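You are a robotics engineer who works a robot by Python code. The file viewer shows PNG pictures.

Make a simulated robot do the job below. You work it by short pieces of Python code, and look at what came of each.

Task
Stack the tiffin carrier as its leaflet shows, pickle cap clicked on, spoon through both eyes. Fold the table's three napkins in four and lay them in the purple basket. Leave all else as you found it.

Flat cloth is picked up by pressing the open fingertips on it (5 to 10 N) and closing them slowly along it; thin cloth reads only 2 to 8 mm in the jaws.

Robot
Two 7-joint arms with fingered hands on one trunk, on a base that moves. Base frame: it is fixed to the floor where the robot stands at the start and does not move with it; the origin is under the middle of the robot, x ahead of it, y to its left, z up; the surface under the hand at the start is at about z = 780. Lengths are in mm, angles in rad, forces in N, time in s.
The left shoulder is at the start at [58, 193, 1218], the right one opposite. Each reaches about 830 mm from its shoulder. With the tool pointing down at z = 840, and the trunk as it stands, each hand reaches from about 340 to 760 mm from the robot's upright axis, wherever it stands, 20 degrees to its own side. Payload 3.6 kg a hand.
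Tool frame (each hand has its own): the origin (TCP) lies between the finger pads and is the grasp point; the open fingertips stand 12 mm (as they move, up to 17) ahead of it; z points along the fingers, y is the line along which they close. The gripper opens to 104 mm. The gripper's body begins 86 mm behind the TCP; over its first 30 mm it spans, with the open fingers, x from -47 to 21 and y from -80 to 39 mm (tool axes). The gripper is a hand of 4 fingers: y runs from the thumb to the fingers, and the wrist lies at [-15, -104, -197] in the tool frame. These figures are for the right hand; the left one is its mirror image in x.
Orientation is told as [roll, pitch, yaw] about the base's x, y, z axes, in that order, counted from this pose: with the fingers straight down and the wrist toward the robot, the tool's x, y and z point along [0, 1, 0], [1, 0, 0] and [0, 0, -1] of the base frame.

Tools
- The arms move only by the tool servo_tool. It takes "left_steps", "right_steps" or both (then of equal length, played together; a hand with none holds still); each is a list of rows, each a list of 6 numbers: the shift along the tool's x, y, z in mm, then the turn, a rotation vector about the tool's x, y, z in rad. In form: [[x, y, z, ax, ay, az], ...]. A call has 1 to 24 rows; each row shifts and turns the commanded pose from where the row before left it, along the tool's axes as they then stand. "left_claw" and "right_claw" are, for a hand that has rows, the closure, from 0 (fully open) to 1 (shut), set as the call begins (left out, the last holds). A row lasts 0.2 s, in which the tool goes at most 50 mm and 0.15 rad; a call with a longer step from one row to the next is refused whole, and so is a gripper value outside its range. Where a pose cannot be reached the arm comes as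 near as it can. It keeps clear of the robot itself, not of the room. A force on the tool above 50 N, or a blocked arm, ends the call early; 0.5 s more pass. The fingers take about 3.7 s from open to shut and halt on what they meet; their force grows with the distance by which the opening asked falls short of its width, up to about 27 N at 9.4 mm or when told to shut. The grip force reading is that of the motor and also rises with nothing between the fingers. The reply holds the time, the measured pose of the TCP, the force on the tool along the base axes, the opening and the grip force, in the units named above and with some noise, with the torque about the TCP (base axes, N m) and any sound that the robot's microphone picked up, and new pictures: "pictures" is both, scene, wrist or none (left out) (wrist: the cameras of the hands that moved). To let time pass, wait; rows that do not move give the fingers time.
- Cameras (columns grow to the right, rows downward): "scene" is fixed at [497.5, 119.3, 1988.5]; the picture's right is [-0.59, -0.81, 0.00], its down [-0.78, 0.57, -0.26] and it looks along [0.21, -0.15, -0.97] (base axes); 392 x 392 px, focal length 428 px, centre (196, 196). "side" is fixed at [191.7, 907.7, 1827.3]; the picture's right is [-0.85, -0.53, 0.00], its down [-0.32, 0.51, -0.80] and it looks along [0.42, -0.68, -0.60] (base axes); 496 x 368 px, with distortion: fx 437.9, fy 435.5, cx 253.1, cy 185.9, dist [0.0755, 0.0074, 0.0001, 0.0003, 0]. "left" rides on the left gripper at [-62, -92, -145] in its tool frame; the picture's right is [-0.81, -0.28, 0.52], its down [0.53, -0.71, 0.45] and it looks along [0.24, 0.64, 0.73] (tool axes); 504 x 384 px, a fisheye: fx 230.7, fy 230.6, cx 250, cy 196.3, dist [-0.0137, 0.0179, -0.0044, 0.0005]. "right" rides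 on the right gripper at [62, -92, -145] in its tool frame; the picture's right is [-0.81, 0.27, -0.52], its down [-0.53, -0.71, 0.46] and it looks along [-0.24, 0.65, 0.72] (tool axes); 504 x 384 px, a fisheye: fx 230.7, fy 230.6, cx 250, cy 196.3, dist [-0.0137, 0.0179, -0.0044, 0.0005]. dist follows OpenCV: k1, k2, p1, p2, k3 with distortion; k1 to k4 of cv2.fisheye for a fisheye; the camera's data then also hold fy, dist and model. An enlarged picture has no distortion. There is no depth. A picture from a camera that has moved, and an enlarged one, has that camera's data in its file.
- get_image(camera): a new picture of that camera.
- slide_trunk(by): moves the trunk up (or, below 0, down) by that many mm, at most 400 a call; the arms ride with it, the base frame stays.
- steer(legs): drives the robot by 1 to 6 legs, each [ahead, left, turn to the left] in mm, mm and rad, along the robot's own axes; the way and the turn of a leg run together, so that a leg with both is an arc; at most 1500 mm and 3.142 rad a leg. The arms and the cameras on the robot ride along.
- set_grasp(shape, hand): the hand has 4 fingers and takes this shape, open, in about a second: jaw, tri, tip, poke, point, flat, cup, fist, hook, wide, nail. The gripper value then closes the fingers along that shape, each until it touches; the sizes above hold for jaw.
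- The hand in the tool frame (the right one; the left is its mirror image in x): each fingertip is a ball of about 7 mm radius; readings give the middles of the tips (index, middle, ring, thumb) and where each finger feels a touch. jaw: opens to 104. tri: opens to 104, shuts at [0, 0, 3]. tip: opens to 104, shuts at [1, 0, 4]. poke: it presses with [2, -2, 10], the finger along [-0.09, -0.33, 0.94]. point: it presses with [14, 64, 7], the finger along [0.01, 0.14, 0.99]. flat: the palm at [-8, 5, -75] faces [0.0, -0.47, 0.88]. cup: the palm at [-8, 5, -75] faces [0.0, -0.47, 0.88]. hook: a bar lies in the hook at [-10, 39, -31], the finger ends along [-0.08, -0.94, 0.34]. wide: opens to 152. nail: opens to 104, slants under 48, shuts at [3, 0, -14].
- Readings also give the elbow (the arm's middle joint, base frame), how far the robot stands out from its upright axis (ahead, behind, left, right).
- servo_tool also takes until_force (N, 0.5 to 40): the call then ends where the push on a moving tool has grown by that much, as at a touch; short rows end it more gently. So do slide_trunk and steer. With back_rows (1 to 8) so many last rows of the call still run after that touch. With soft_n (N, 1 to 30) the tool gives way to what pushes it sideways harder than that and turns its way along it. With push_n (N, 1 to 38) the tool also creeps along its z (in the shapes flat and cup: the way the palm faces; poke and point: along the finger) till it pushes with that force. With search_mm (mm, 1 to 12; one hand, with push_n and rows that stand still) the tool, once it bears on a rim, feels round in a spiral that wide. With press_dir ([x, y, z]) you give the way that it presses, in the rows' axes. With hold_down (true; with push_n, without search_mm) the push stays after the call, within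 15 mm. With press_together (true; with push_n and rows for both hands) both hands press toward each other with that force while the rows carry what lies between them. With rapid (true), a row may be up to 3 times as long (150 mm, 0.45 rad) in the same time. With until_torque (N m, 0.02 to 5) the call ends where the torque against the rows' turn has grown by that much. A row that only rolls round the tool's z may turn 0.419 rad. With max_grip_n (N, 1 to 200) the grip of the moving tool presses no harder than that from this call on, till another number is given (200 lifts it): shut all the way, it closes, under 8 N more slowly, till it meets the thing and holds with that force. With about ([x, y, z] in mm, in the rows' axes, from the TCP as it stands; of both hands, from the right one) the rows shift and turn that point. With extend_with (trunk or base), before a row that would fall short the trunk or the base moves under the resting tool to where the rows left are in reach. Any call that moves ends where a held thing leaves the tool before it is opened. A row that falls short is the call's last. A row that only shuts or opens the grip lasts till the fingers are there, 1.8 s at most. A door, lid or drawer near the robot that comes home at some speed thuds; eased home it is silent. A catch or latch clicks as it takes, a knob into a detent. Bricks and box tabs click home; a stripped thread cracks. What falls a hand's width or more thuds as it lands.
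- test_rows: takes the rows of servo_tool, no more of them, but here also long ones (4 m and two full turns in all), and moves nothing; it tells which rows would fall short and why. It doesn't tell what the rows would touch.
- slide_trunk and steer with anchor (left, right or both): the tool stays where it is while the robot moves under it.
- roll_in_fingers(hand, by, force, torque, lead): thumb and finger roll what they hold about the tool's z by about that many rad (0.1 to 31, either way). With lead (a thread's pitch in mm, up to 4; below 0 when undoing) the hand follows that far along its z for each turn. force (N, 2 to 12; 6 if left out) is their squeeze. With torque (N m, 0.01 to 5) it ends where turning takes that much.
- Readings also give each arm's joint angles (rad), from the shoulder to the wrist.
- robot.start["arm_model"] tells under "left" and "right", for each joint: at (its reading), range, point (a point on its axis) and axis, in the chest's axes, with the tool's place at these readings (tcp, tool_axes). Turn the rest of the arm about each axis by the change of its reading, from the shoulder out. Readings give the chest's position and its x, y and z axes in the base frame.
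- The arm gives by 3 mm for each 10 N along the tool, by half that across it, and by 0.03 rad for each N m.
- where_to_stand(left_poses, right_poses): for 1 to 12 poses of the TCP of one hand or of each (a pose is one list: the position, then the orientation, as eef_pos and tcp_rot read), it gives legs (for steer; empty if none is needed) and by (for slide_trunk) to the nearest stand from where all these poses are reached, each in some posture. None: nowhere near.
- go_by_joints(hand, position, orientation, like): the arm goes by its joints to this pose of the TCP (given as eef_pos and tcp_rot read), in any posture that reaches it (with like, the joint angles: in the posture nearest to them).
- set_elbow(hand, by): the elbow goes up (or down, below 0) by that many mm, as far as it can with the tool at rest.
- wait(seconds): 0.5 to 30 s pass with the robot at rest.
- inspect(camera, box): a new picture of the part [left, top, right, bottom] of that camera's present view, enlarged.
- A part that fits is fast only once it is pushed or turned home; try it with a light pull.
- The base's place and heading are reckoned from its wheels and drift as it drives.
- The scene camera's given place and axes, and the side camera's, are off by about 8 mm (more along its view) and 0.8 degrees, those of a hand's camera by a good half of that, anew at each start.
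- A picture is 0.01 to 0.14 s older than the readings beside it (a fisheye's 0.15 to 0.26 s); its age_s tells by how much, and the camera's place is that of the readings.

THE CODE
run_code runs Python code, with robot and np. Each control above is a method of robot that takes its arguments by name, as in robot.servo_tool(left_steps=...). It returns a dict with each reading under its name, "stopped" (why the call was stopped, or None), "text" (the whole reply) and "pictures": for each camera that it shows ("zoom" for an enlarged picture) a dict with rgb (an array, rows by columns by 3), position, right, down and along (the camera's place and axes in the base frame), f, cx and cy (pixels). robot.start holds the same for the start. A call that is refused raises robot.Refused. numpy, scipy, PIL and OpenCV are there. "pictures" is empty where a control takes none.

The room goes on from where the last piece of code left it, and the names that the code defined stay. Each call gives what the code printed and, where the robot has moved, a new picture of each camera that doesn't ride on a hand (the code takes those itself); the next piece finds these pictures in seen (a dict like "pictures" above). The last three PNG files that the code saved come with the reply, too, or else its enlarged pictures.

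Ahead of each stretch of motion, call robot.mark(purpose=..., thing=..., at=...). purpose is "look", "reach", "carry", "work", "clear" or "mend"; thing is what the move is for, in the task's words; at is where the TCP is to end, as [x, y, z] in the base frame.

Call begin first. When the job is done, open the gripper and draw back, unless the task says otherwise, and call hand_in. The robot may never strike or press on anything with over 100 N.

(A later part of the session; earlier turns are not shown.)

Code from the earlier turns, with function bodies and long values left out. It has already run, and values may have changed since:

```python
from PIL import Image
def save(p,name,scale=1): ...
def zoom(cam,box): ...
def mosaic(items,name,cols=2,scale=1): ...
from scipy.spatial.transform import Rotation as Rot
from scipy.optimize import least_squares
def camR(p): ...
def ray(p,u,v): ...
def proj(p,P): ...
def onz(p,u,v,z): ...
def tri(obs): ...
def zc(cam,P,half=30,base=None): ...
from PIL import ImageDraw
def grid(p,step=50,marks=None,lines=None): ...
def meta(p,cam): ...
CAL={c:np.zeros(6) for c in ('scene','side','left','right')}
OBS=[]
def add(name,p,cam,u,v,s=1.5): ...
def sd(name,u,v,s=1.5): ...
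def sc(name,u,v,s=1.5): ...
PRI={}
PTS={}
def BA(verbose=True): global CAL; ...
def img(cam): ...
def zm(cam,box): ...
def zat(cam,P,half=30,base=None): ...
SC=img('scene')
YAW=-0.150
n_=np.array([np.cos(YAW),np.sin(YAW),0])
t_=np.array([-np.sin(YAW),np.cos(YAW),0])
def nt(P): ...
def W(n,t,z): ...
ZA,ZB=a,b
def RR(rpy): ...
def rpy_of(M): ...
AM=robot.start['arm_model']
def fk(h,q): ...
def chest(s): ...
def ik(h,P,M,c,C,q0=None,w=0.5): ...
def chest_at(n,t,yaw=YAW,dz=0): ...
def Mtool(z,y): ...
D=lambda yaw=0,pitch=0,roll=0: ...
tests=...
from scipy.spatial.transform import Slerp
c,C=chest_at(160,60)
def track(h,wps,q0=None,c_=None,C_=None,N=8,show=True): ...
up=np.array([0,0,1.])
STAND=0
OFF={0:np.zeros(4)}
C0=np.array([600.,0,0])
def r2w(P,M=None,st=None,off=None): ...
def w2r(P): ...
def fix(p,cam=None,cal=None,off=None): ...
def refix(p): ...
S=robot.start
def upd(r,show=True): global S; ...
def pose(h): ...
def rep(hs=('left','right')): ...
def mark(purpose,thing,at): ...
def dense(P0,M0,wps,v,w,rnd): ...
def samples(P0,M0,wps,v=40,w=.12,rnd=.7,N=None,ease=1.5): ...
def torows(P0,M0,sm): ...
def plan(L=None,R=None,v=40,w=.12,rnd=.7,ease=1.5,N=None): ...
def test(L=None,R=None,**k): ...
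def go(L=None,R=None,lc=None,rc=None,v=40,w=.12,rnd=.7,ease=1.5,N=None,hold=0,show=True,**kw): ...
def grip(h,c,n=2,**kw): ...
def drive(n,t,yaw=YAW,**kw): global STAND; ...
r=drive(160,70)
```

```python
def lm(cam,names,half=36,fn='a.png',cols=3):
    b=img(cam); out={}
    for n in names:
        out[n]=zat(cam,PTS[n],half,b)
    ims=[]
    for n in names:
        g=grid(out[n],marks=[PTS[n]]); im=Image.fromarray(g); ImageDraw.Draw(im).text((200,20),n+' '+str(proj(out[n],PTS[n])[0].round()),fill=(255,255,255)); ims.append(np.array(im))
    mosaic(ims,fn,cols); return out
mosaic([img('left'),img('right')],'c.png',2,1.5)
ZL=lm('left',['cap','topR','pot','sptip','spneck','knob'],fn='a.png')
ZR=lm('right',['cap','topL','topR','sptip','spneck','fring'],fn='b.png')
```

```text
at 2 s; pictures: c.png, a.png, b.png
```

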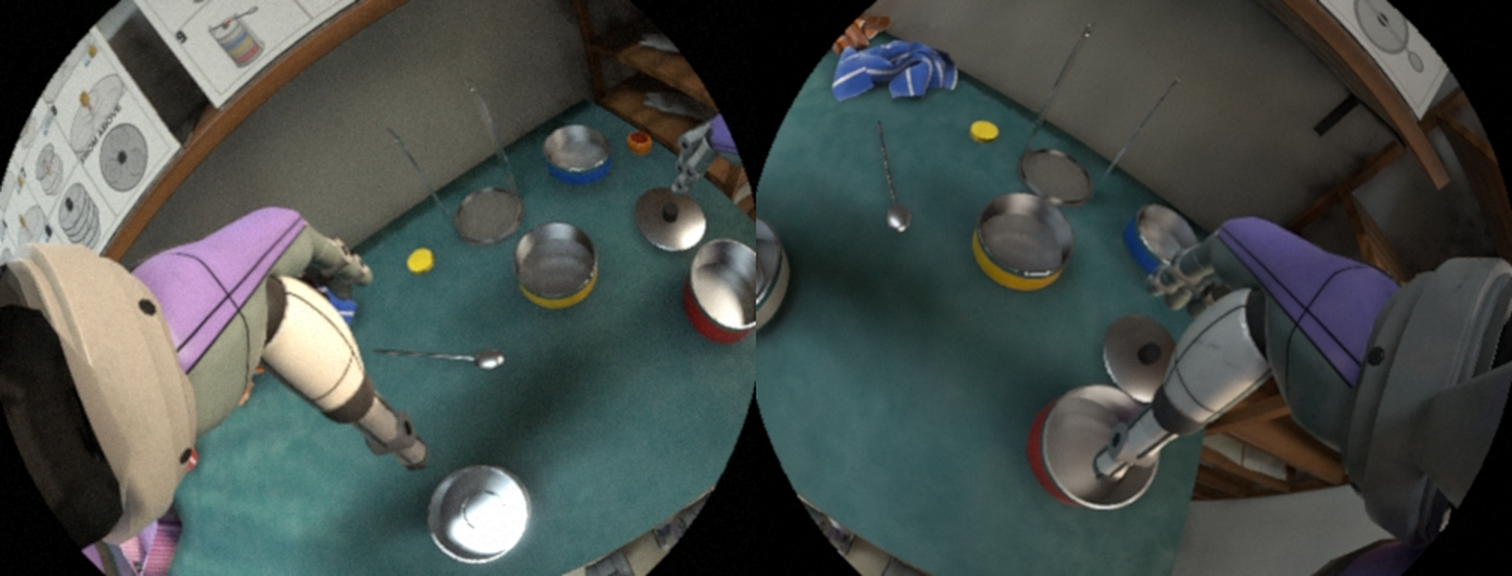

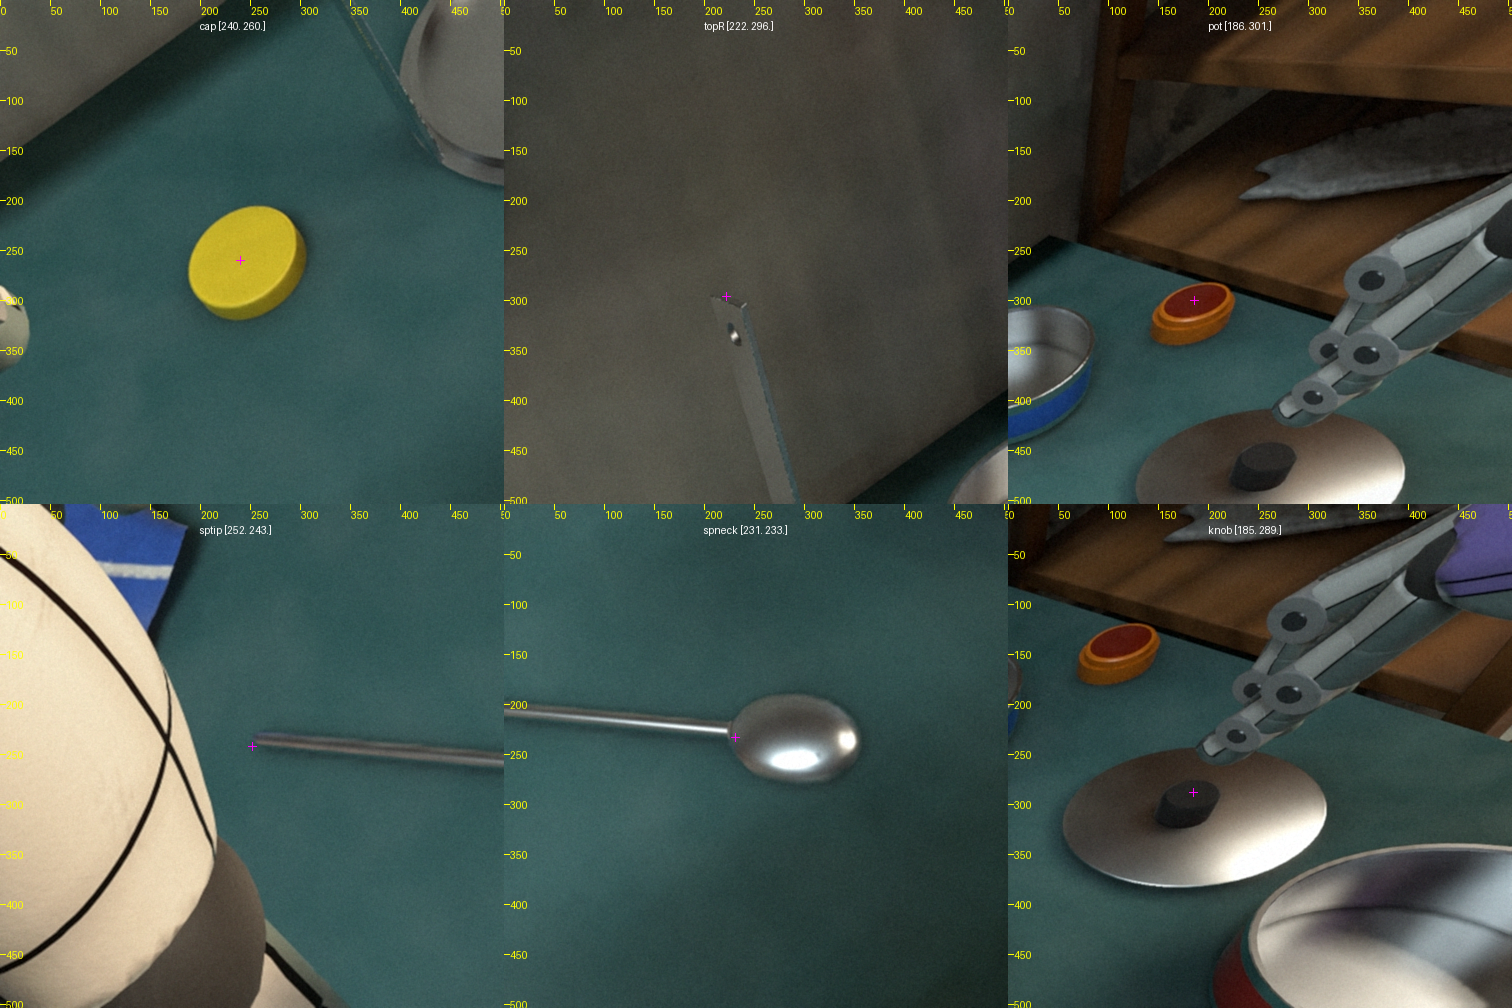

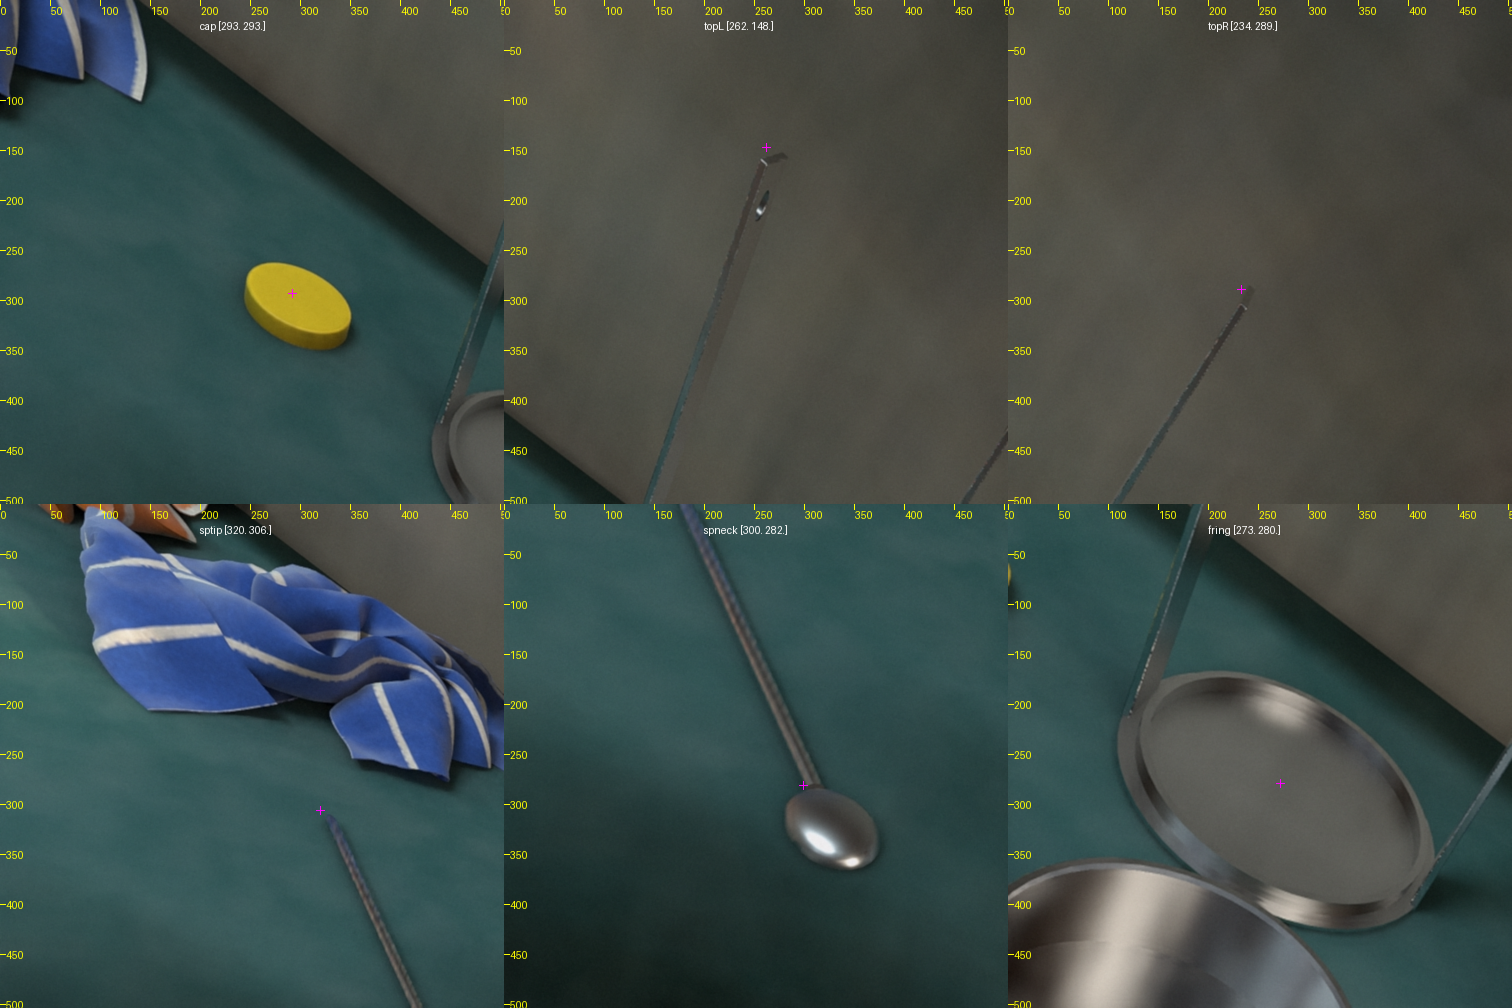

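```python
OFFPRI={}
def BA(verbose=True,only=None):
    names=sorted({o[0] for o in OBS}); cams=list(CAL); sts=[s for s in OFF if s>0 and any(o[1].get('stand',0)==s and o[1]['cam'] in('left','right') for o in OBS)]
    for n in names:
        if n not in PTS:
            ob=[(fix(o[1]),o[2],o[3]) for o in OBS if o[0]==n]
            PTS[n]=PRI[n][0].copy() if (n in PRI and PRI[n][1].max()<100) else (tri(ob)[0] if len(ob)>1 else onz(*ob[0],780))
    x0=np.concatenate([CAL[c] for c in cams]+[OFF[s] for s in sts]+[PTS[n] for n in names]); k0=24+4*len(sts)
    def un(x):
        off=dict(OFF); off.update({s:x[24+4*i:28+4*i] for i,s in enumerate(sts)})
        return {c:x[6*i:6*i+6] for i,c in enumerate(cams)},off,{n:x[k0+3*i:k0+3+3*i] for i,n in enumerate(names)}
    def res(x):
        cal,off,P=un(x); r=[]
        for n,m,u,v,s in OBS: r+=list((proj(fix(m,cal=cal,off=off),P[n])[0]-[u,v])/s)
        for c in cams:
            k=1 if c in('scene','side') else 0.55
            r+=list(cal[c]/(k*np.array([6,6,10,.01,.01,.01])))
        for s in sts: r+=list(off[s]/np.array([20,20,.3,.03]))
        for n in PRI:
            if n in P: r+=list((P[n]-PRI[n][0])/PRI[n][1])
        return np.array(r)
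    from scipy.sparse import lil_matrix
    m_=len(res(x0)); sp=lil_matrix((m_,len(x0)),dtype=int); sp[:,:k0]=1
    for i,o in enumerate(OBS): j=k0+3*names.index(o[0]); sp[2*i:2*i+2,j:j+3]=1
    i=2*len(OBS)+24+4*len(sts)
    for n in PRI:
        if n in names: j=k0+3*names.index(n); sp[i:i+3,j:j+3]=1; i+=3
    from scipy.optimize._numdiff import approx_derivative,group_columns
    gr=group_columns(sp.tocsc())
    s=least_squares(res,x0,jac=lambda x:approx_derivative(res,x,method='2-point',abs_step=1e-5,sparsity=(sp.tocsc(),gr)).toarray(),x_scale=np.array([1,1,1,.001,.001,.001]*4+[1,1,1,.001]*len(sts)+[1]*(3*len(names))),loss='soft_l1',max_nfev=25)
    cal,off,P=un(s.x); CAL.update(cal); OFF.update(off); PTS.update(P)
    if verbose:
        for c in cams: print(c,cal[c][:3],np.degrees(cal[c][3:]).round(2).tolist())
        for s_ in sts: print('stand',s_,off[s_][:3],round(np.degrees(off[s_][3]),2))
        r=res(s.x)[:2*len(OBS)].reshape(-1,2)
        for n in (only or names): print(n,nt(P[n]),[(o[1]['cam'][:2],round(float(np.linalg.norm(r[i])*o[4]),1)) for i,o in enumerate(OBS) if o[0]==n])
OBS[:]=[o for o in OBS if not(o[0] in('red','white') and o[1]['cam'] in('left','right'))]
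for n,u,v in [('cap',243,256),('topR',225,300),('pot',187,302),('sptip',251,234),('spneck',228,228),('knob',184,291)]: add(n,ZL[n],'left',u,v,2)
add('eyeR',ZL['topR'],'left',230,334,2); add('tcorner',ZL['pot'],'left',42,236,2)
for n,u,v in [('cap',299,298),('topL',270,159),('topR',240,297),('sptip',325,309),('spneck',311,283)]: add(n,ZR[n],'right',u,v,2)
add('eyeL',ZR['topL'],'right',258,206,2)
PRI['red']=(np.array([0,0,828.]),np.array([1e5,1e5,2])); PRI['white']=(np.array([0,0,818.]),np.array([1e5,1e5,2]))
BA()
zz=n_*np.cos(np.radians(20))-up*np.sin(np.radians(20))
ft=PTS['topL']-PTS['topR']; ft[2]=0; print(np.linalg.norm(ft)); ft/=np.linalg.norm(ft); fn=np.cross(ft,up)
MF=Mtool(fn*np.cos(np.radians(20))-up*np.sin(np.radians(20)),ft)
PF=PTS['topR'].copy(); PF[2]=905; PF-=5*fn
test(L=[(W(610,400,1000),D(-.4)),(W(610,450,920),D(-.7))],R=[(W(660,-40,950),None),(PF-70*MF[:,2],MF)])
```

```text
scene [-2.8  2.8  4.9] [-0.5, -0.24, -0.14]
side [-1.  -1.9 -1.8] [0.39, -0.08, -0.23]
left [ 3.1 -3.3 -6.8] [-0.78, -0.05, 0.06]
right [-2.2 -1.4 -4. ] [-0.04, 0.22, 0.16]
stand 1 [-1.3  0.5  0.2] 0.34
blue [ 854.9 -120.2  815. ] [('si', 0.2), ('sc', 0.2)]
cap [866.3 196.2 781.2] [('si', 0.5), ('sc', 0.3), ('le', 1.7), ('ri', 1.1), ('le', 0.2), ('ri', 1.2)]
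eyeL [872.5 121.  981.7] [('si', 1.6), ('ri', 1.4), ('ri', 0.9)]
eyeR [876.8   5.1 982.3] [('si', 0.5), ('le', 0.2), ('le', 0.4)]
fring [870.1  62.7 781.8] [('si', 3.1), ('sc', 1.4)]
knob [ 682.6 -154.1  797.7] [('si', 0.4), ('sc', 0.6), ('le', 1.3), ('le', 0.2)]
lfR [ 802.3 -189.  1160.5] [('si', 0.7), ('ri', 0.7), ('sc', 0.1)]
pot [ 818.6 -235.3  790.8] [('si', 1.4), ('sc', 1.2), ('le', 0.9), ('le', 0.6)]
red [ 546.7 -118.7  828. ] [('sc', 0.0)]
ring [490.9 258.6 786.8] [('si', 0.3), ('le', 1.0)]
shB [ 799.  -269.2 1137.1] [('si', 0.1), ('ri', 0.2)]
shT [ 800.9 -269.6 1153.2] [('si', 0.2), ('ri', 0.5)]
spneck [674.5 193.  776.9] [('si', 0.8), ('sc', 0.4), ('le', 0.5), ('ri', 0.7), ('le', 0.5), ('ri', 1.6)]
sptip [768.9 327.1 777.4] [('si', 0.6), ('sc', 0.5), ('le', 1.7), ('ri', 0.9), ('le', 1.4), ('ri', 2.0)]
tcorner [ 993.1 -266.4  773.2] [('si', 0.3), ('le', 1.1), ('le', 0.3)]
topL [870.3 121.5 996.3] [('si', 0.5), ('le', 1.9), ('ri', 0.9), ('ri', 1.3)]
topR [875.5   3.7 996.6] [('si', 0.6), ('le', 0.7), ('ri', 0.5), ('le', 2.2), ('ri', 1.3)]
white [490.9 259.  818. ] [('si', 0.0)]
yel [714.8  38.  816.6] [('si', 0.3), ('sc', 0.2), ('ri', 4.8)]
117.96344495378904
21 rows every row is in reach
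left fingertips at the last pose, as now bent (base frame): [[707.0, 305.0, 917.0], [720.0, 316.0, 916.0], [734.0, 326.0, 920.0], [635.0, 397.0, 918.0]]
right fingertips at the last pose, as now bent (base frame): [[803.0, -64.0, 922.0], [810.0, -64.0, 938.0], [812.0, -64.0, 955.0], [791.0, -181.0, 928.0]]
at 2 s; pictures: scene, side
```

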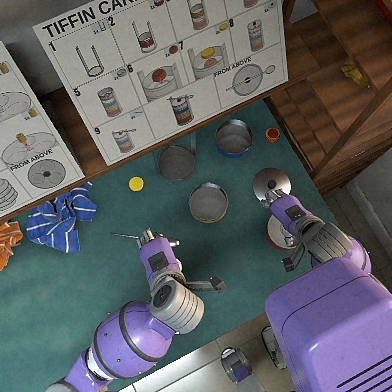

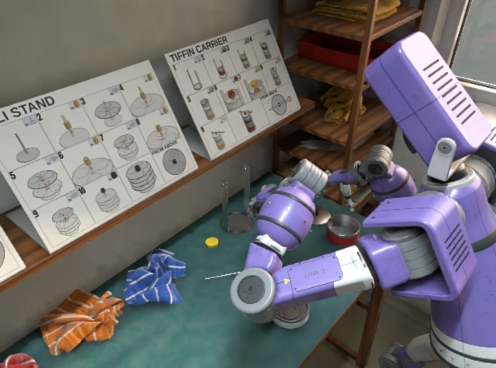

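```python
mark('reach','tiffin frame',PF-70*MF[:,2])
r=go(L=[(W(610,400,1000),D(-.4)),(W(610,450,920),D(-.7))],R=[(PF-70*MF[:,2],MF)],rc=0.5,hold=1)
print(S['right_fingertips'])
mosaic([img('left'),img('right')],'c.png',2,1.5)
```

```text
left nt [609.9 449.9 919.9] rpy [-0.002, 0.0, -0.703] F [0.1 0.  0.1] T [-0.01, 0.02, 0.0] open 103.8 g 0.1 q [0.94, 1.5, -0.79, 1.77, 1.84, -0.76, -0.65] el [ 267.3  573.4 1191. ]
right nt [804.6   0.2 928.9] rpy [-1.22, -0.002, 1.617] F [-0.3 -0.1 -0.1] T [0.0, -0.02, -0.02] open 51.8 g 0.1 q [1.23, 0.71, -1.16, 1.63, 0.52, -0.22, -0.84] el [ 417.4 -306.1 1051. ]
t 5.8 stopped: None [("left joints allow a turn about the tool's z of", [2.618, -3.142]), ("right joints allow a turn about the tool's z of", [1.92, -3.84])]
[[5.9, 32.9, 3.2], [-11.0, 32.9, 3.7], [-27.0, 34.9, -0.1], [-0.6, -34.3, 2.9]]
at 6 s; pictures: scene, side, c.png
```

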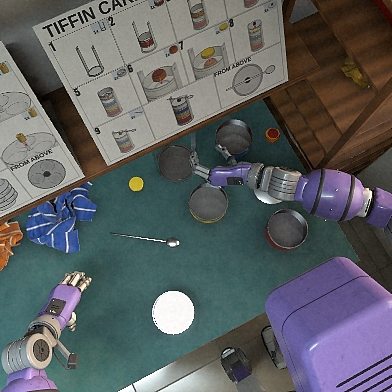

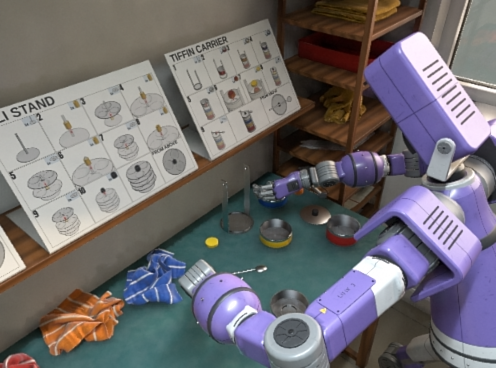

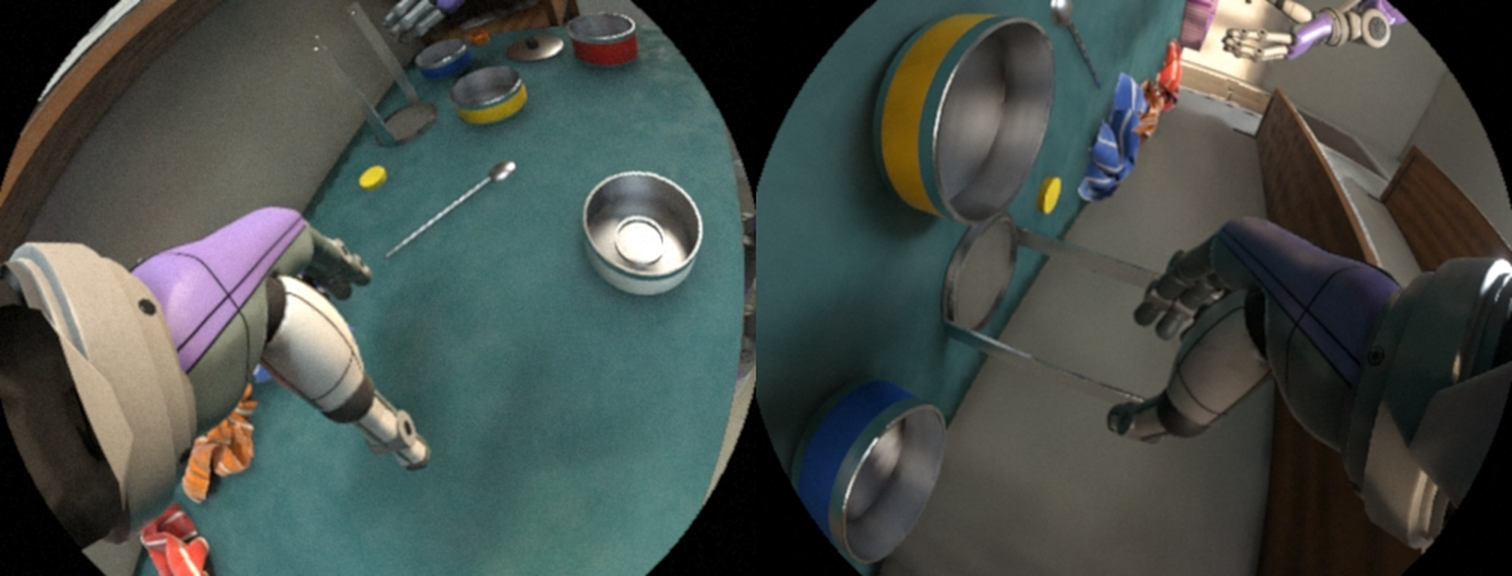

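```python
ZL=lm('left',['cap','topL','topR','sptip','spneck','knob','ring','pot'],fn='a.png',cols=4)
ZR=lm('right',['cap','sptip','spneck','fring'],fn='b.png',cols=4)
mosaic([grid(zm('right',b)) for b in ([260,0,340,80],[70,0,220,150],[10,240,154,384])],'c.png',3)
```

```text
at 6 s; pictures: c.png
```

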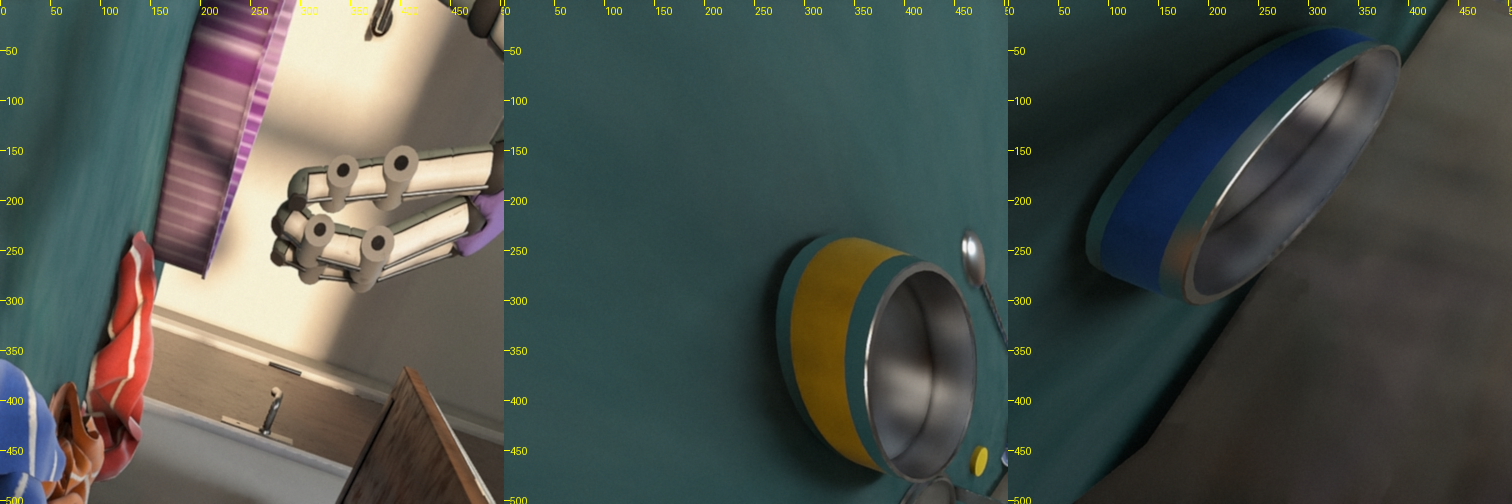

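View /workdir/runs/start0/a.png

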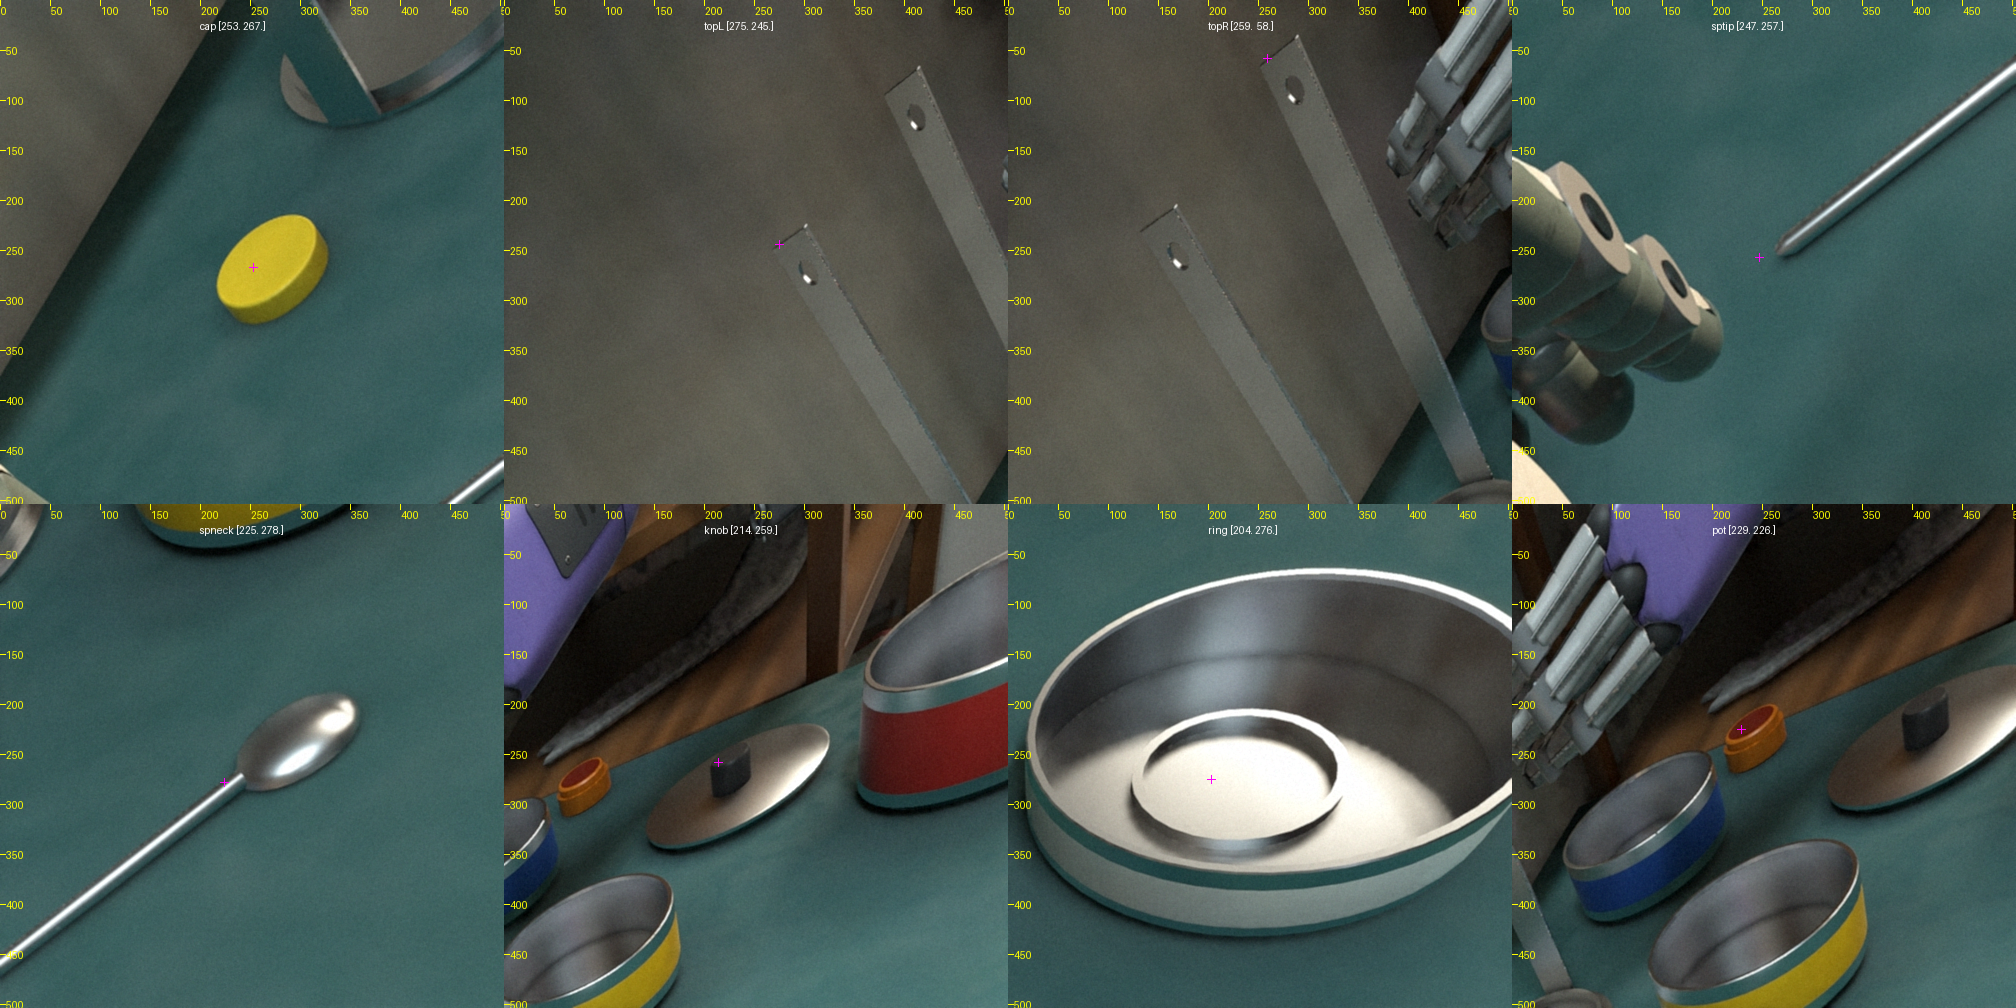

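View /workdir/runs/start0/b.png

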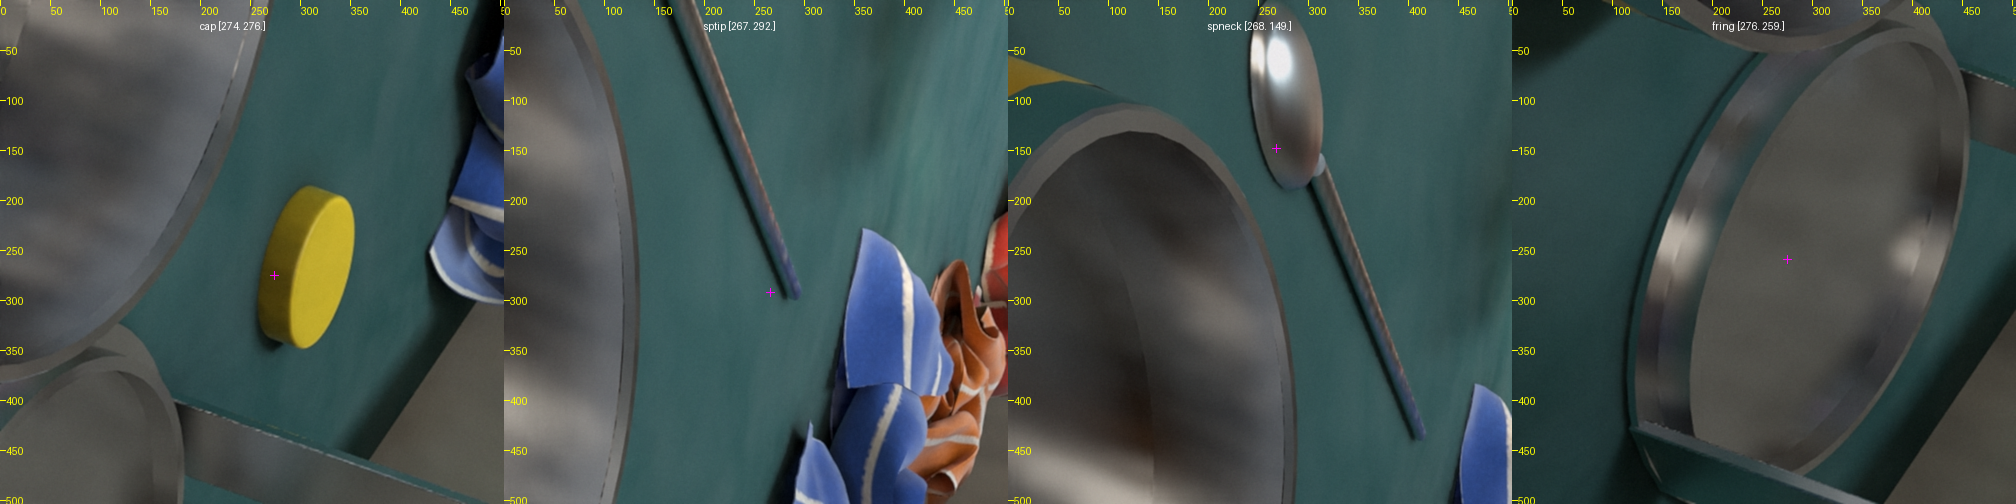

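```python
for n,u,v in [('cap',267,261),('topL',286,237),('topR',272,51),('sptip',264,251),('spneck',242,271),('knob',223,250),('ring',233,272),('pot',240,219)]: add(n,ZL[n],'left',u,v,2.5)
add('eyeL',ZL['topL'],'left',304,273,2); add('eyeR',ZL['topR'],'left',286,90,2)
for n,u,v in [('cap',323,271),('sptip',291,298)]: add(n,ZR[n],'right',u,v,2.5)
PRI['tcorner']=(np.array([0,0,780.]),np.array([1e5,1e5,10]))
BA()
```

```text
scene [-2.7  3.2  1. ] [-0.75, -0.35, -0.2]
side [ 2.2 -1.  -9.9] [0.41, -0.18, -0.35]
left [ -1.6   0.8 -12.3] [-0.82, -0.14, -0.11]
right [ -5.1  -2.9 -11.4] [0.06, 0.2, 0.09]
stand 1 [-1.9  0.3  0.2] 0.33
blue [ 848.9 -113.8  821.4] [('si', 0.0), ('sc', 0.0)]
cap [860.2 201.4 786.9] [('si', 0.2), ('sc', 0.3), ('le', 1.4), ('ri', 1.2), ('le', 0.2), ('ri', 0.8), ('le', 0.6), ('ri', 1.1)]
eyeL [866.8 126.2 986.8] [('si', 1.7), ('ri', 1.3), ('ri', 0.9), ('le', 0.2)]
eyeR [870.8  10.8 987.8] [('si', 0.7), ('le', 0.0), ('le', 0.5), ('le', 1.4)]
fring [864.   68.2 787.6] [('si', 3.5), ('sc', 1.4)]
knob [ 677.1 -147.9  804.7] [('si', 0.8), ('sc', 0.6), ('le', 0.5), ('le', 0.4), ('le', 2.0)]
lfR [ 797.6 -183.7 1165.6] [('si', 0.6), ('ri', 0.7), ('sc', 0.1)]
pot [ 812.4 -228.3  797.8] [('si', 1.2), ('sc', 1.3), ('le', 1.2), ('le', 1.3), ('le', 1.6)]
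red [ 542.4 -114.9  828. ] [('sc', 0.0)]
ring [484.3 263.1 792.8] [('si', 1.4), ('le', 1.8), ('le', 2.5)]
shB [ 794.8 -264.2 1142.1] [('si', 0.1), ('ri', 0.2)]
shT [ 796.7 -264.6 1158.2] [('si', 0.2), ('ri', 0.5)]
spneck [668.9 197.7 782.2] [('si', 1.2), ('sc', 0.5), ('le', 1.0), ('ri', 0.5), ('le', 0.5), ('ri', 1.9), ('le', 1.0)]
sptip [763.2 332.  782.3] [('si', 1.2), ('sc', 0.5), ('le', 1.5), ('ri', 0.7), ('le', 1.6), ('ri', 2.2), ('le', 1.2), ('ri', 5.2)]
tcorner [ 988.7 -260.8  778.3] [('si', 0.2), ('le', 0.6), ('le', 0.8)]
topL [ 864.5  126.8 1001.4] [('si', 0.5), ('le', 2.6), ('ri', 0.9), ('ri', 1.2), ('le', 1.1)]
topR [ 870.3    9.2 1001.5] [('si', 0.8), ('le', 1.4), ('ri', 0.5), ('le', 1.9), ('ri', 1.2), ('le', 2.5)]
white [487.4 259.7 818. ] [('si', 0.0)]
yel [709.3  43.1 822.1] [('si', 0.2), ('sc', 0.0), ('ri', 5.2)]
at 6 s; pictures: none, as the robot has not moved
```

```python
def tips(h):
    P,M=pose(h); return np.array(S[h+'_fingertips'])@M.T+P
def ballpts(p,Cs,r=7):
    out=[]
    for c_ in Cs:
        d=c_-p['position']; d/=np.linalg.norm(d); a=np.cross(d,[.3,.2,1]); a/=np.linalg.norm(a); b=np.cross(d,a)
        th=np.linspace(0,2*np.pi,60)[:,None]; out.append(c_+r*(np.cos(th)*a+np.sin(th)*b))
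    return out
ims=[]
for cam,h,k,hf in [('left','left',3,32),('left','left',0,32),('right','right',3,32),('right','right',0,32),('side','right',0,40),('scene','right',3,32)]:
    z=zat(cam,tips(h)[k],hf); ims.append(grid(z,lines=ballpts(z,tips(h))))
mosaic(ims,'a.png',3)
```

```text
at 6 s; pictures: a.png
```

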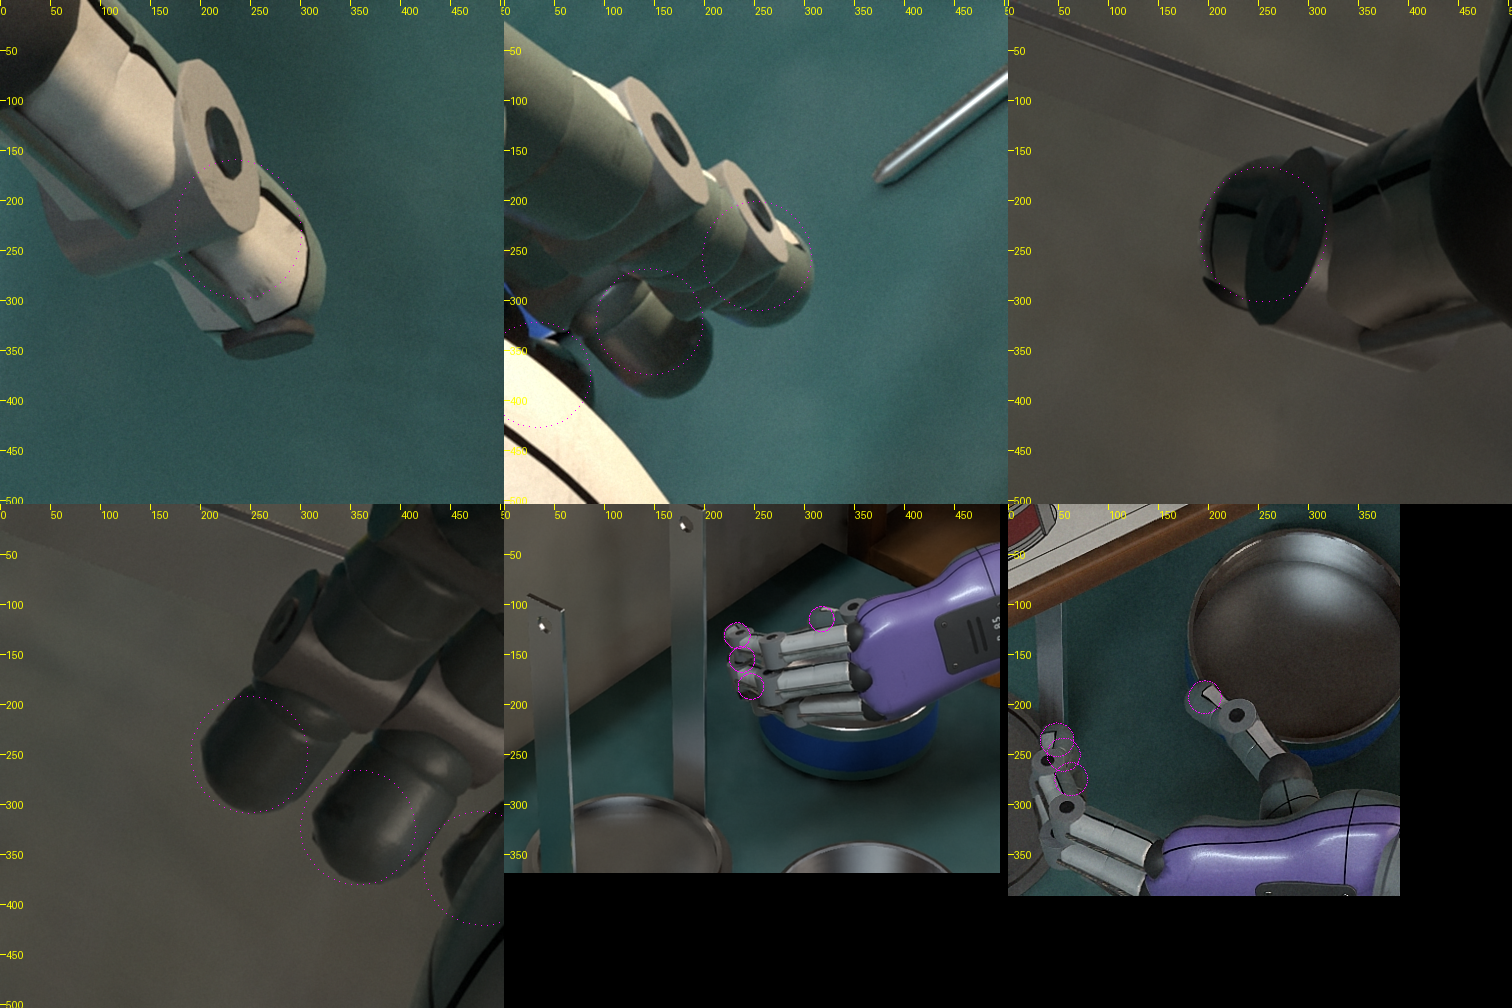

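```python
RP={}
def BA(verbose=True,only=None):
    names=sorted({o[0] for o in OBS if o[0] not in RP}); cams=list(CAL); sts=[s for s in OFF if s>0 and any(o[1].get('stand',0)==s and o[1]['cam'] in('left','right') for o in OBS)]
    for n in names:
        if n not in PTS:
            ob=[(fix(o[1]),o[2],o[3]) for o in OBS if o[0]==n]
            PTS[n]=PRI[n][0].copy() if (n in PRI and PRI[n][1].max()<100) else (tri(ob)[0] if len(ob)>1 else onz(*ob[0],780))
    x0=np.concatenate([CAL[c] for c in cams]+[OFF[s] for s in sts]+[PTS[n] for n in names]); k0=24+4*len(sts)
    def un(x):
        off=dict(OFF); off.update({s:x[24+4*i:28+4*i] for i,s in enumerate(sts)})
        return {c:x[6*i:6*i+6] for i,c in enumerate(cams)},off,{n:x[k0+3*i:k0+3+3*i] for i,n in enumerate(names)}
    def res(x):
        cal,off,P=un(x); r=[]
        for n,m,u,v,s in OBS: r+=list((proj(fix(m,cal=cal,off=off),P[n] if n not in RP else r2w(RP[n][0],None,RP[n][1],off))[0]-[u,v])/s)
        for c in cams:
            k=1 if c in('scene','side') else 0.55
            r+=list(cal[c]/(k*np.array([6,6,12,.01,.01,.01])))
        for s in sts: r+=list(off[s]/np.array([20,20,.3,.03]))
        for n in PRI:
            if n in P: r+=list((P[n]-PRI[n][0])/PRI[n][1])
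        return np.array(r)
    from scipy.sparse import lil_matrix
    m_=len(res(x0)); sp=lil_matrix((m_,len(x0)),dtype=int); sp[:,:k0]=1
    for i,o in enumerate(OBS):
        if o[0] in names: j=k0+3*names.index(o[0]); sp[2*i:2*i+2,j:j+3]=1
    i=2*len(OBS)+24+4*len(sts)
    for n in PRI:
        if n in names: j=k0+3*names.index(n); sp[i:i+3,j:j+3]=1; i+=3
    from scipy.optimize._numdiff import approx_derivative,group_columns
    gr=group_columns(sp.tocsc())
    s=least_squares(res,x0,jac=lambda x:approx_derivative(res,x,method='2-point',abs_step=1e-5,sparsity=(sp.tocsc(),gr)).toarray(),x_scale=np.array([1,1,1,.001,.001,.001]*4+[1,1,1,.001]*len(sts)+[1]*(3*len(names))),loss='soft_l1',max_nfev=25)
    cal,off,P=un(s.x); CAL.update(cal); OFF.update(off); PTS.update(P)
    if verbose:
        for c in cams: print(c,cal[c][:3],np.degrees(cal[c][3:]).round(2).tolist())
        for s_ in sts: print('stand',s_,off[s_][:3],round(np.degrees(off[s_][3]),2))
        r=res(s.x)[:2*len(OBS)].reshape(-1,2)
        for n in (only or names+list(RP)): print(n,nt(P[n]) if n in P else '',[(o[1]['cam'][:2],round(float(np.linalg.norm(r[i])*o[4]),1)) for i,o in enumerate(OBS) if o[0]==n])
for nm,cam,h,k,kz,hf,du,dv,s in [('lt','left','left',3,3,32,24,36,12),('li','left','left',0,0,32,2,16,6),('lm','left','left',1,0,32,9,23,6),('rt','right','right',3,3,32,0,-6,10),('ri','right','right',0,0,32,6,1,6),('rm','right','right',1,0,32,7,-3,6),('rt','scene','right',3,3,32,0,0,2),('rr','side','right',2,0,40,0,-1,2)]:
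    z=zat(cam,tips(h)[kz],hf); u,v=proj(z,tips(h)[k])[0]; RP[nm]=(w2r(tips(h)[k]),STAND); add(nm,z,cam,u+du,v+dv,s)
del PRI['red'],PRI['white']
PRI['red']=(np.array([0,0,832.]),np.array([1e5,1e5,2])); PRI['white']=(np.array([0,0,822.]),np.array([1e5,1e5,2]))
BA()
```

```text
scene [-3.   3.9  2. ] [-0.71, -0.32, -0.23]
side [ 2.3 -2.6 -6.3] [0.34, -0.17, -0.37]
left [ -2.7  -1.7 -12. ] [-1.01, -0.03, 0.02]
right [ -5.5  -2.6 -10.5] [0.09, 0.17, 0.21]
stand 1 [-2.2  0.2  0.1] 0.36
blue [ 849.  -114.2  820.7] [('si', 0.1), ('sc', 0.1)]
cap [859.7 201.1 787. ] [('si', 0.3), ('sc', 0.3), ('le', 1.1), ('ri', 0.9), ('le', 0.9), ('ri', 0.9), ('le', 1.1), ('ri', 0.6)]
eyeL [866.4 125.8 986.4] [('si', 1.7), ('ri', 1.6), ('ri', 0.7), ('le', 0.4)]
eyeR [870.9  10.6 987.3] [('si', 0.4), ('le', 0.4), ('le', 1.5), ('le', 2.9)]
fring [863.9  67.9 787.4] [('si', 3.2), ('sc', 1.4)]
knob [ 677.4 -148.2  804.3] [('si', 0.9), ('sc', 0.6), ('le', 0.8), ('le', 0.5), ('le', 1.1)]
lfR [ 797.9 -184.  1164.5] [('si', 0.8), ('ri', 1.0), ('sc', 0.1)]
pot [ 812.9 -228.9  796.6] [('si', 1.1), ('sc', 1.4), ('le', 1.0), ('le', 1.3), ('le', 2.6)]
red [ 542.3 -114.   832. ] [('sc', 0.0)]
ring [484.4 262.8 794.2] [('si', 1.3), ('le', 1.9), ('le', 2.2)]
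shB [ 795.4 -264.7 1140.8] [('si', 0.2), ('ri', 0.6)]
shT [ 797.3 -265.  1156.9] [('si', 0.4), ('ri', 1.0)]
spneck [668.8 197.4 782.8] [('si', 1.3), ('sc', 0.3), ('le', 0.9), ('ri', 0.1), ('le', 0.4), ('ri', 1.3), ('le', 0.8)]
sptip [762.8 331.3 782.9] [('si', 1.4), ('sc', 0.4), ('le', 1.8), ('ri', 0.7), ('le', 2.8), ('ri', 2.3), ('le', 1.7), ('ri', 6.1)]
tcorner [ 988.8 -261.1  777.1] [('si', 0.1), ('le', 0.7), ('le', 0.8)]
topL [ 864.2  126.4 1001. ] [('si', 0.5), ('le', 2.8), ('ri', 0.6), ('ri', 1.2), ('le', 1.8)]
topR [ 870.6    8.8 1000.9] [('si', 0.9), ('le', 1.6), ('ri', 0.3), ('le', 1.3), ('ri', 1.0), ('le', 4.0)]
white [486.3 261.3 822. ] [('si', 0.0)]
yel [709.3  42.8 822.1] [('si', 0.3), ('sc', 0.1), ('ri', 6.1)]
lt  [('le', 24.1)]
li  [('le', 3.9)]
lm  [('le', 10.6)]
rt  [('ri', 8.8), ('sc', 0.4)]
ri  [('ri', 2.8)]
rm  [('ri', 2.9)]
rr  [('si', 0.9)]
at 6 s; pictures: 125_zoom.png, 127_zoom.png, 129_zoom.png
```

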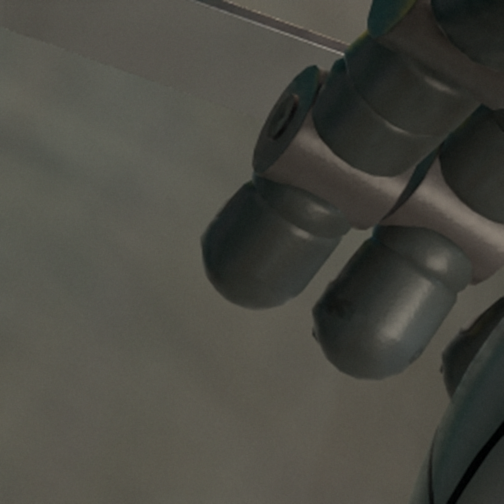

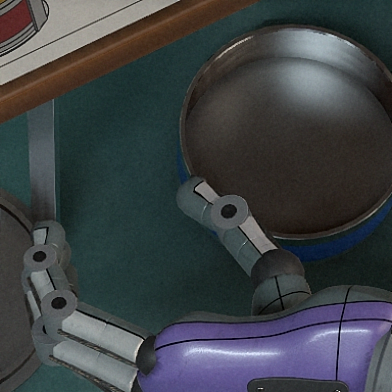

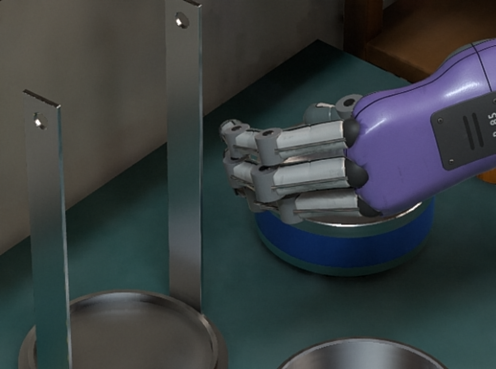

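```python
TZ=778.5
ft=PTS['topL']-PTS['topR']; ft[2]=0; print(np.linalg.norm(ft)); ft/=np.linalg.norm(ft); fn=np.cross(ft,up)
MF=Mtool(fn*np.cos(np.radians(20))-up*np.sin(np.radians(20)),ft)
PF=PTS['topR'].copy(); PF[2]=905; PF-=4.5*fn
mark('reach','tiffin frame',PF)
go(R=[(PF,MF)],v=25,rc=0.62)
grip('right',1.0,1)
print(S['text'])
mosaic([zat('side',PF,40),zat('scene',PF,40),zat('left',PF,40),img('right')],'a.png',2)
```

```text
117.71760249659486
right nt [865.3   8.9 904.5] rpy [-1.227, 0.002, 1.626] F [-0.1  0.2 -0.2] T [-0.01, -0.02, -0.05] open 38.2 g 0.1 q [1.45, 0.56, -1.44, 1.25, 0.65, 0.02, -0.82] el [ 467.7 -264.1 1078. ]
t 7.7 stopped: None [("right joints allow a turn about the tool's z of", [2.793, -0.873])]
right nt [865.5   9.1 905.2] rpy [-1.227, 0.005, 1.626] F [-0.4 -0.1  1.5] T [-0.13, 0.04, -0.04] open 0.0 g 26.8 q [1.45, 0.56, -1.44, 1.25, 0.65, 0.01, -0.82] el [ 467.7 -264.1 1078. ]
t 9.8 stopped: None [('left_mean force', [0.08, 0.07, -0.01]), ('right_mean force', [-0.26, 0.13, 0.03]), ('right_touch', [[7.1, 1.0, 2.7], [-10.1, -0.5, 3.6], [-26.7, -2.2, 0.7], [1.5, -1.6, 2.8]]), ("right joints allow a turn about the tool's z of", [2.793, -0.873])]
[[5.0, 5.1, 4.7], [-9.8, 3.9, 4.0], [-27.8, 3.4, 1.4], [2.5, -7.5, 1.8]]
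clock: 9.8
left_eef_pos: [673.8, 352.8, 920.3]
left_tcp_rot: [0.0, 0.0, -0.859]
left_wrist_force: [0.2, 0.1, 0.0]
left_mean force: [0.08, 0.07, -0.01]
left_wrist_torque: [-0.03, 0.03, -0.02]
left_opening: 103.8
left_grasp_force: 0.1
left_shape: jaw
left_fingertips: [[-6.0, 57.7, 2.7], [11.6, 59.4, 3.3], [28.0, 59.5, -0.2], [0.5, -58.8, 2.7]]
left_joint angles: [0.937, 1.503, -0.791, 1.773, 1.84, -0.764, -0.648]
left_elbow: [350.0, 527.0, 1191.0]
right_eef_pos: [858.6, -122.2, 905.1]
right_tcp_rot: [-1.227, 0.005, 1.47]
right_wrist_force: [-0.4, 0.0, 1.5]
right_mean force: [-0.26, 0.13, 0.03]
right_wrist_torque: [-0.13, 0.04, -0.04]
right_opening: 0.0
right_grasp_force: 26.8
right_shape: jaw
right_fingertips: [[5.0, 5.1, 4.7], [-9.8, 3.9, 4.0], [-27.8, 3.4, 1.4], [2.5, -7.5, 1.8]]
right_touch: [[7.1, 1.0, 2.7], [-10.1, -0.5, 3.6], [-26.7, -2.2, 0.7], [1.5, -1.6, 2.8]]
right_joint angles: [1.45, 0.56, -1.442, 1.255, 0.646, 0.014, -0.824]
right_elbow: [423.0, -331.0, 1078.0]
right joints allow a turn about the tool's z of: [2.793, -0.873]
trunk travel left (down, up): [-448.0, 89.0]
robot x, y, heading: [179.6, 47.4, -0.157]
stands out: [720.0, 260.0, 580.0, 400.0]
chest position: [216.6, 39.2, 1224.9]
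chest axes: [[0.9054, -0.1406, -0.4007], [0.1534, 0.9882, 0.0], [0.396, -0.0615, 0.9162]]
at 10 s; pictures: scene, side, a.png
```

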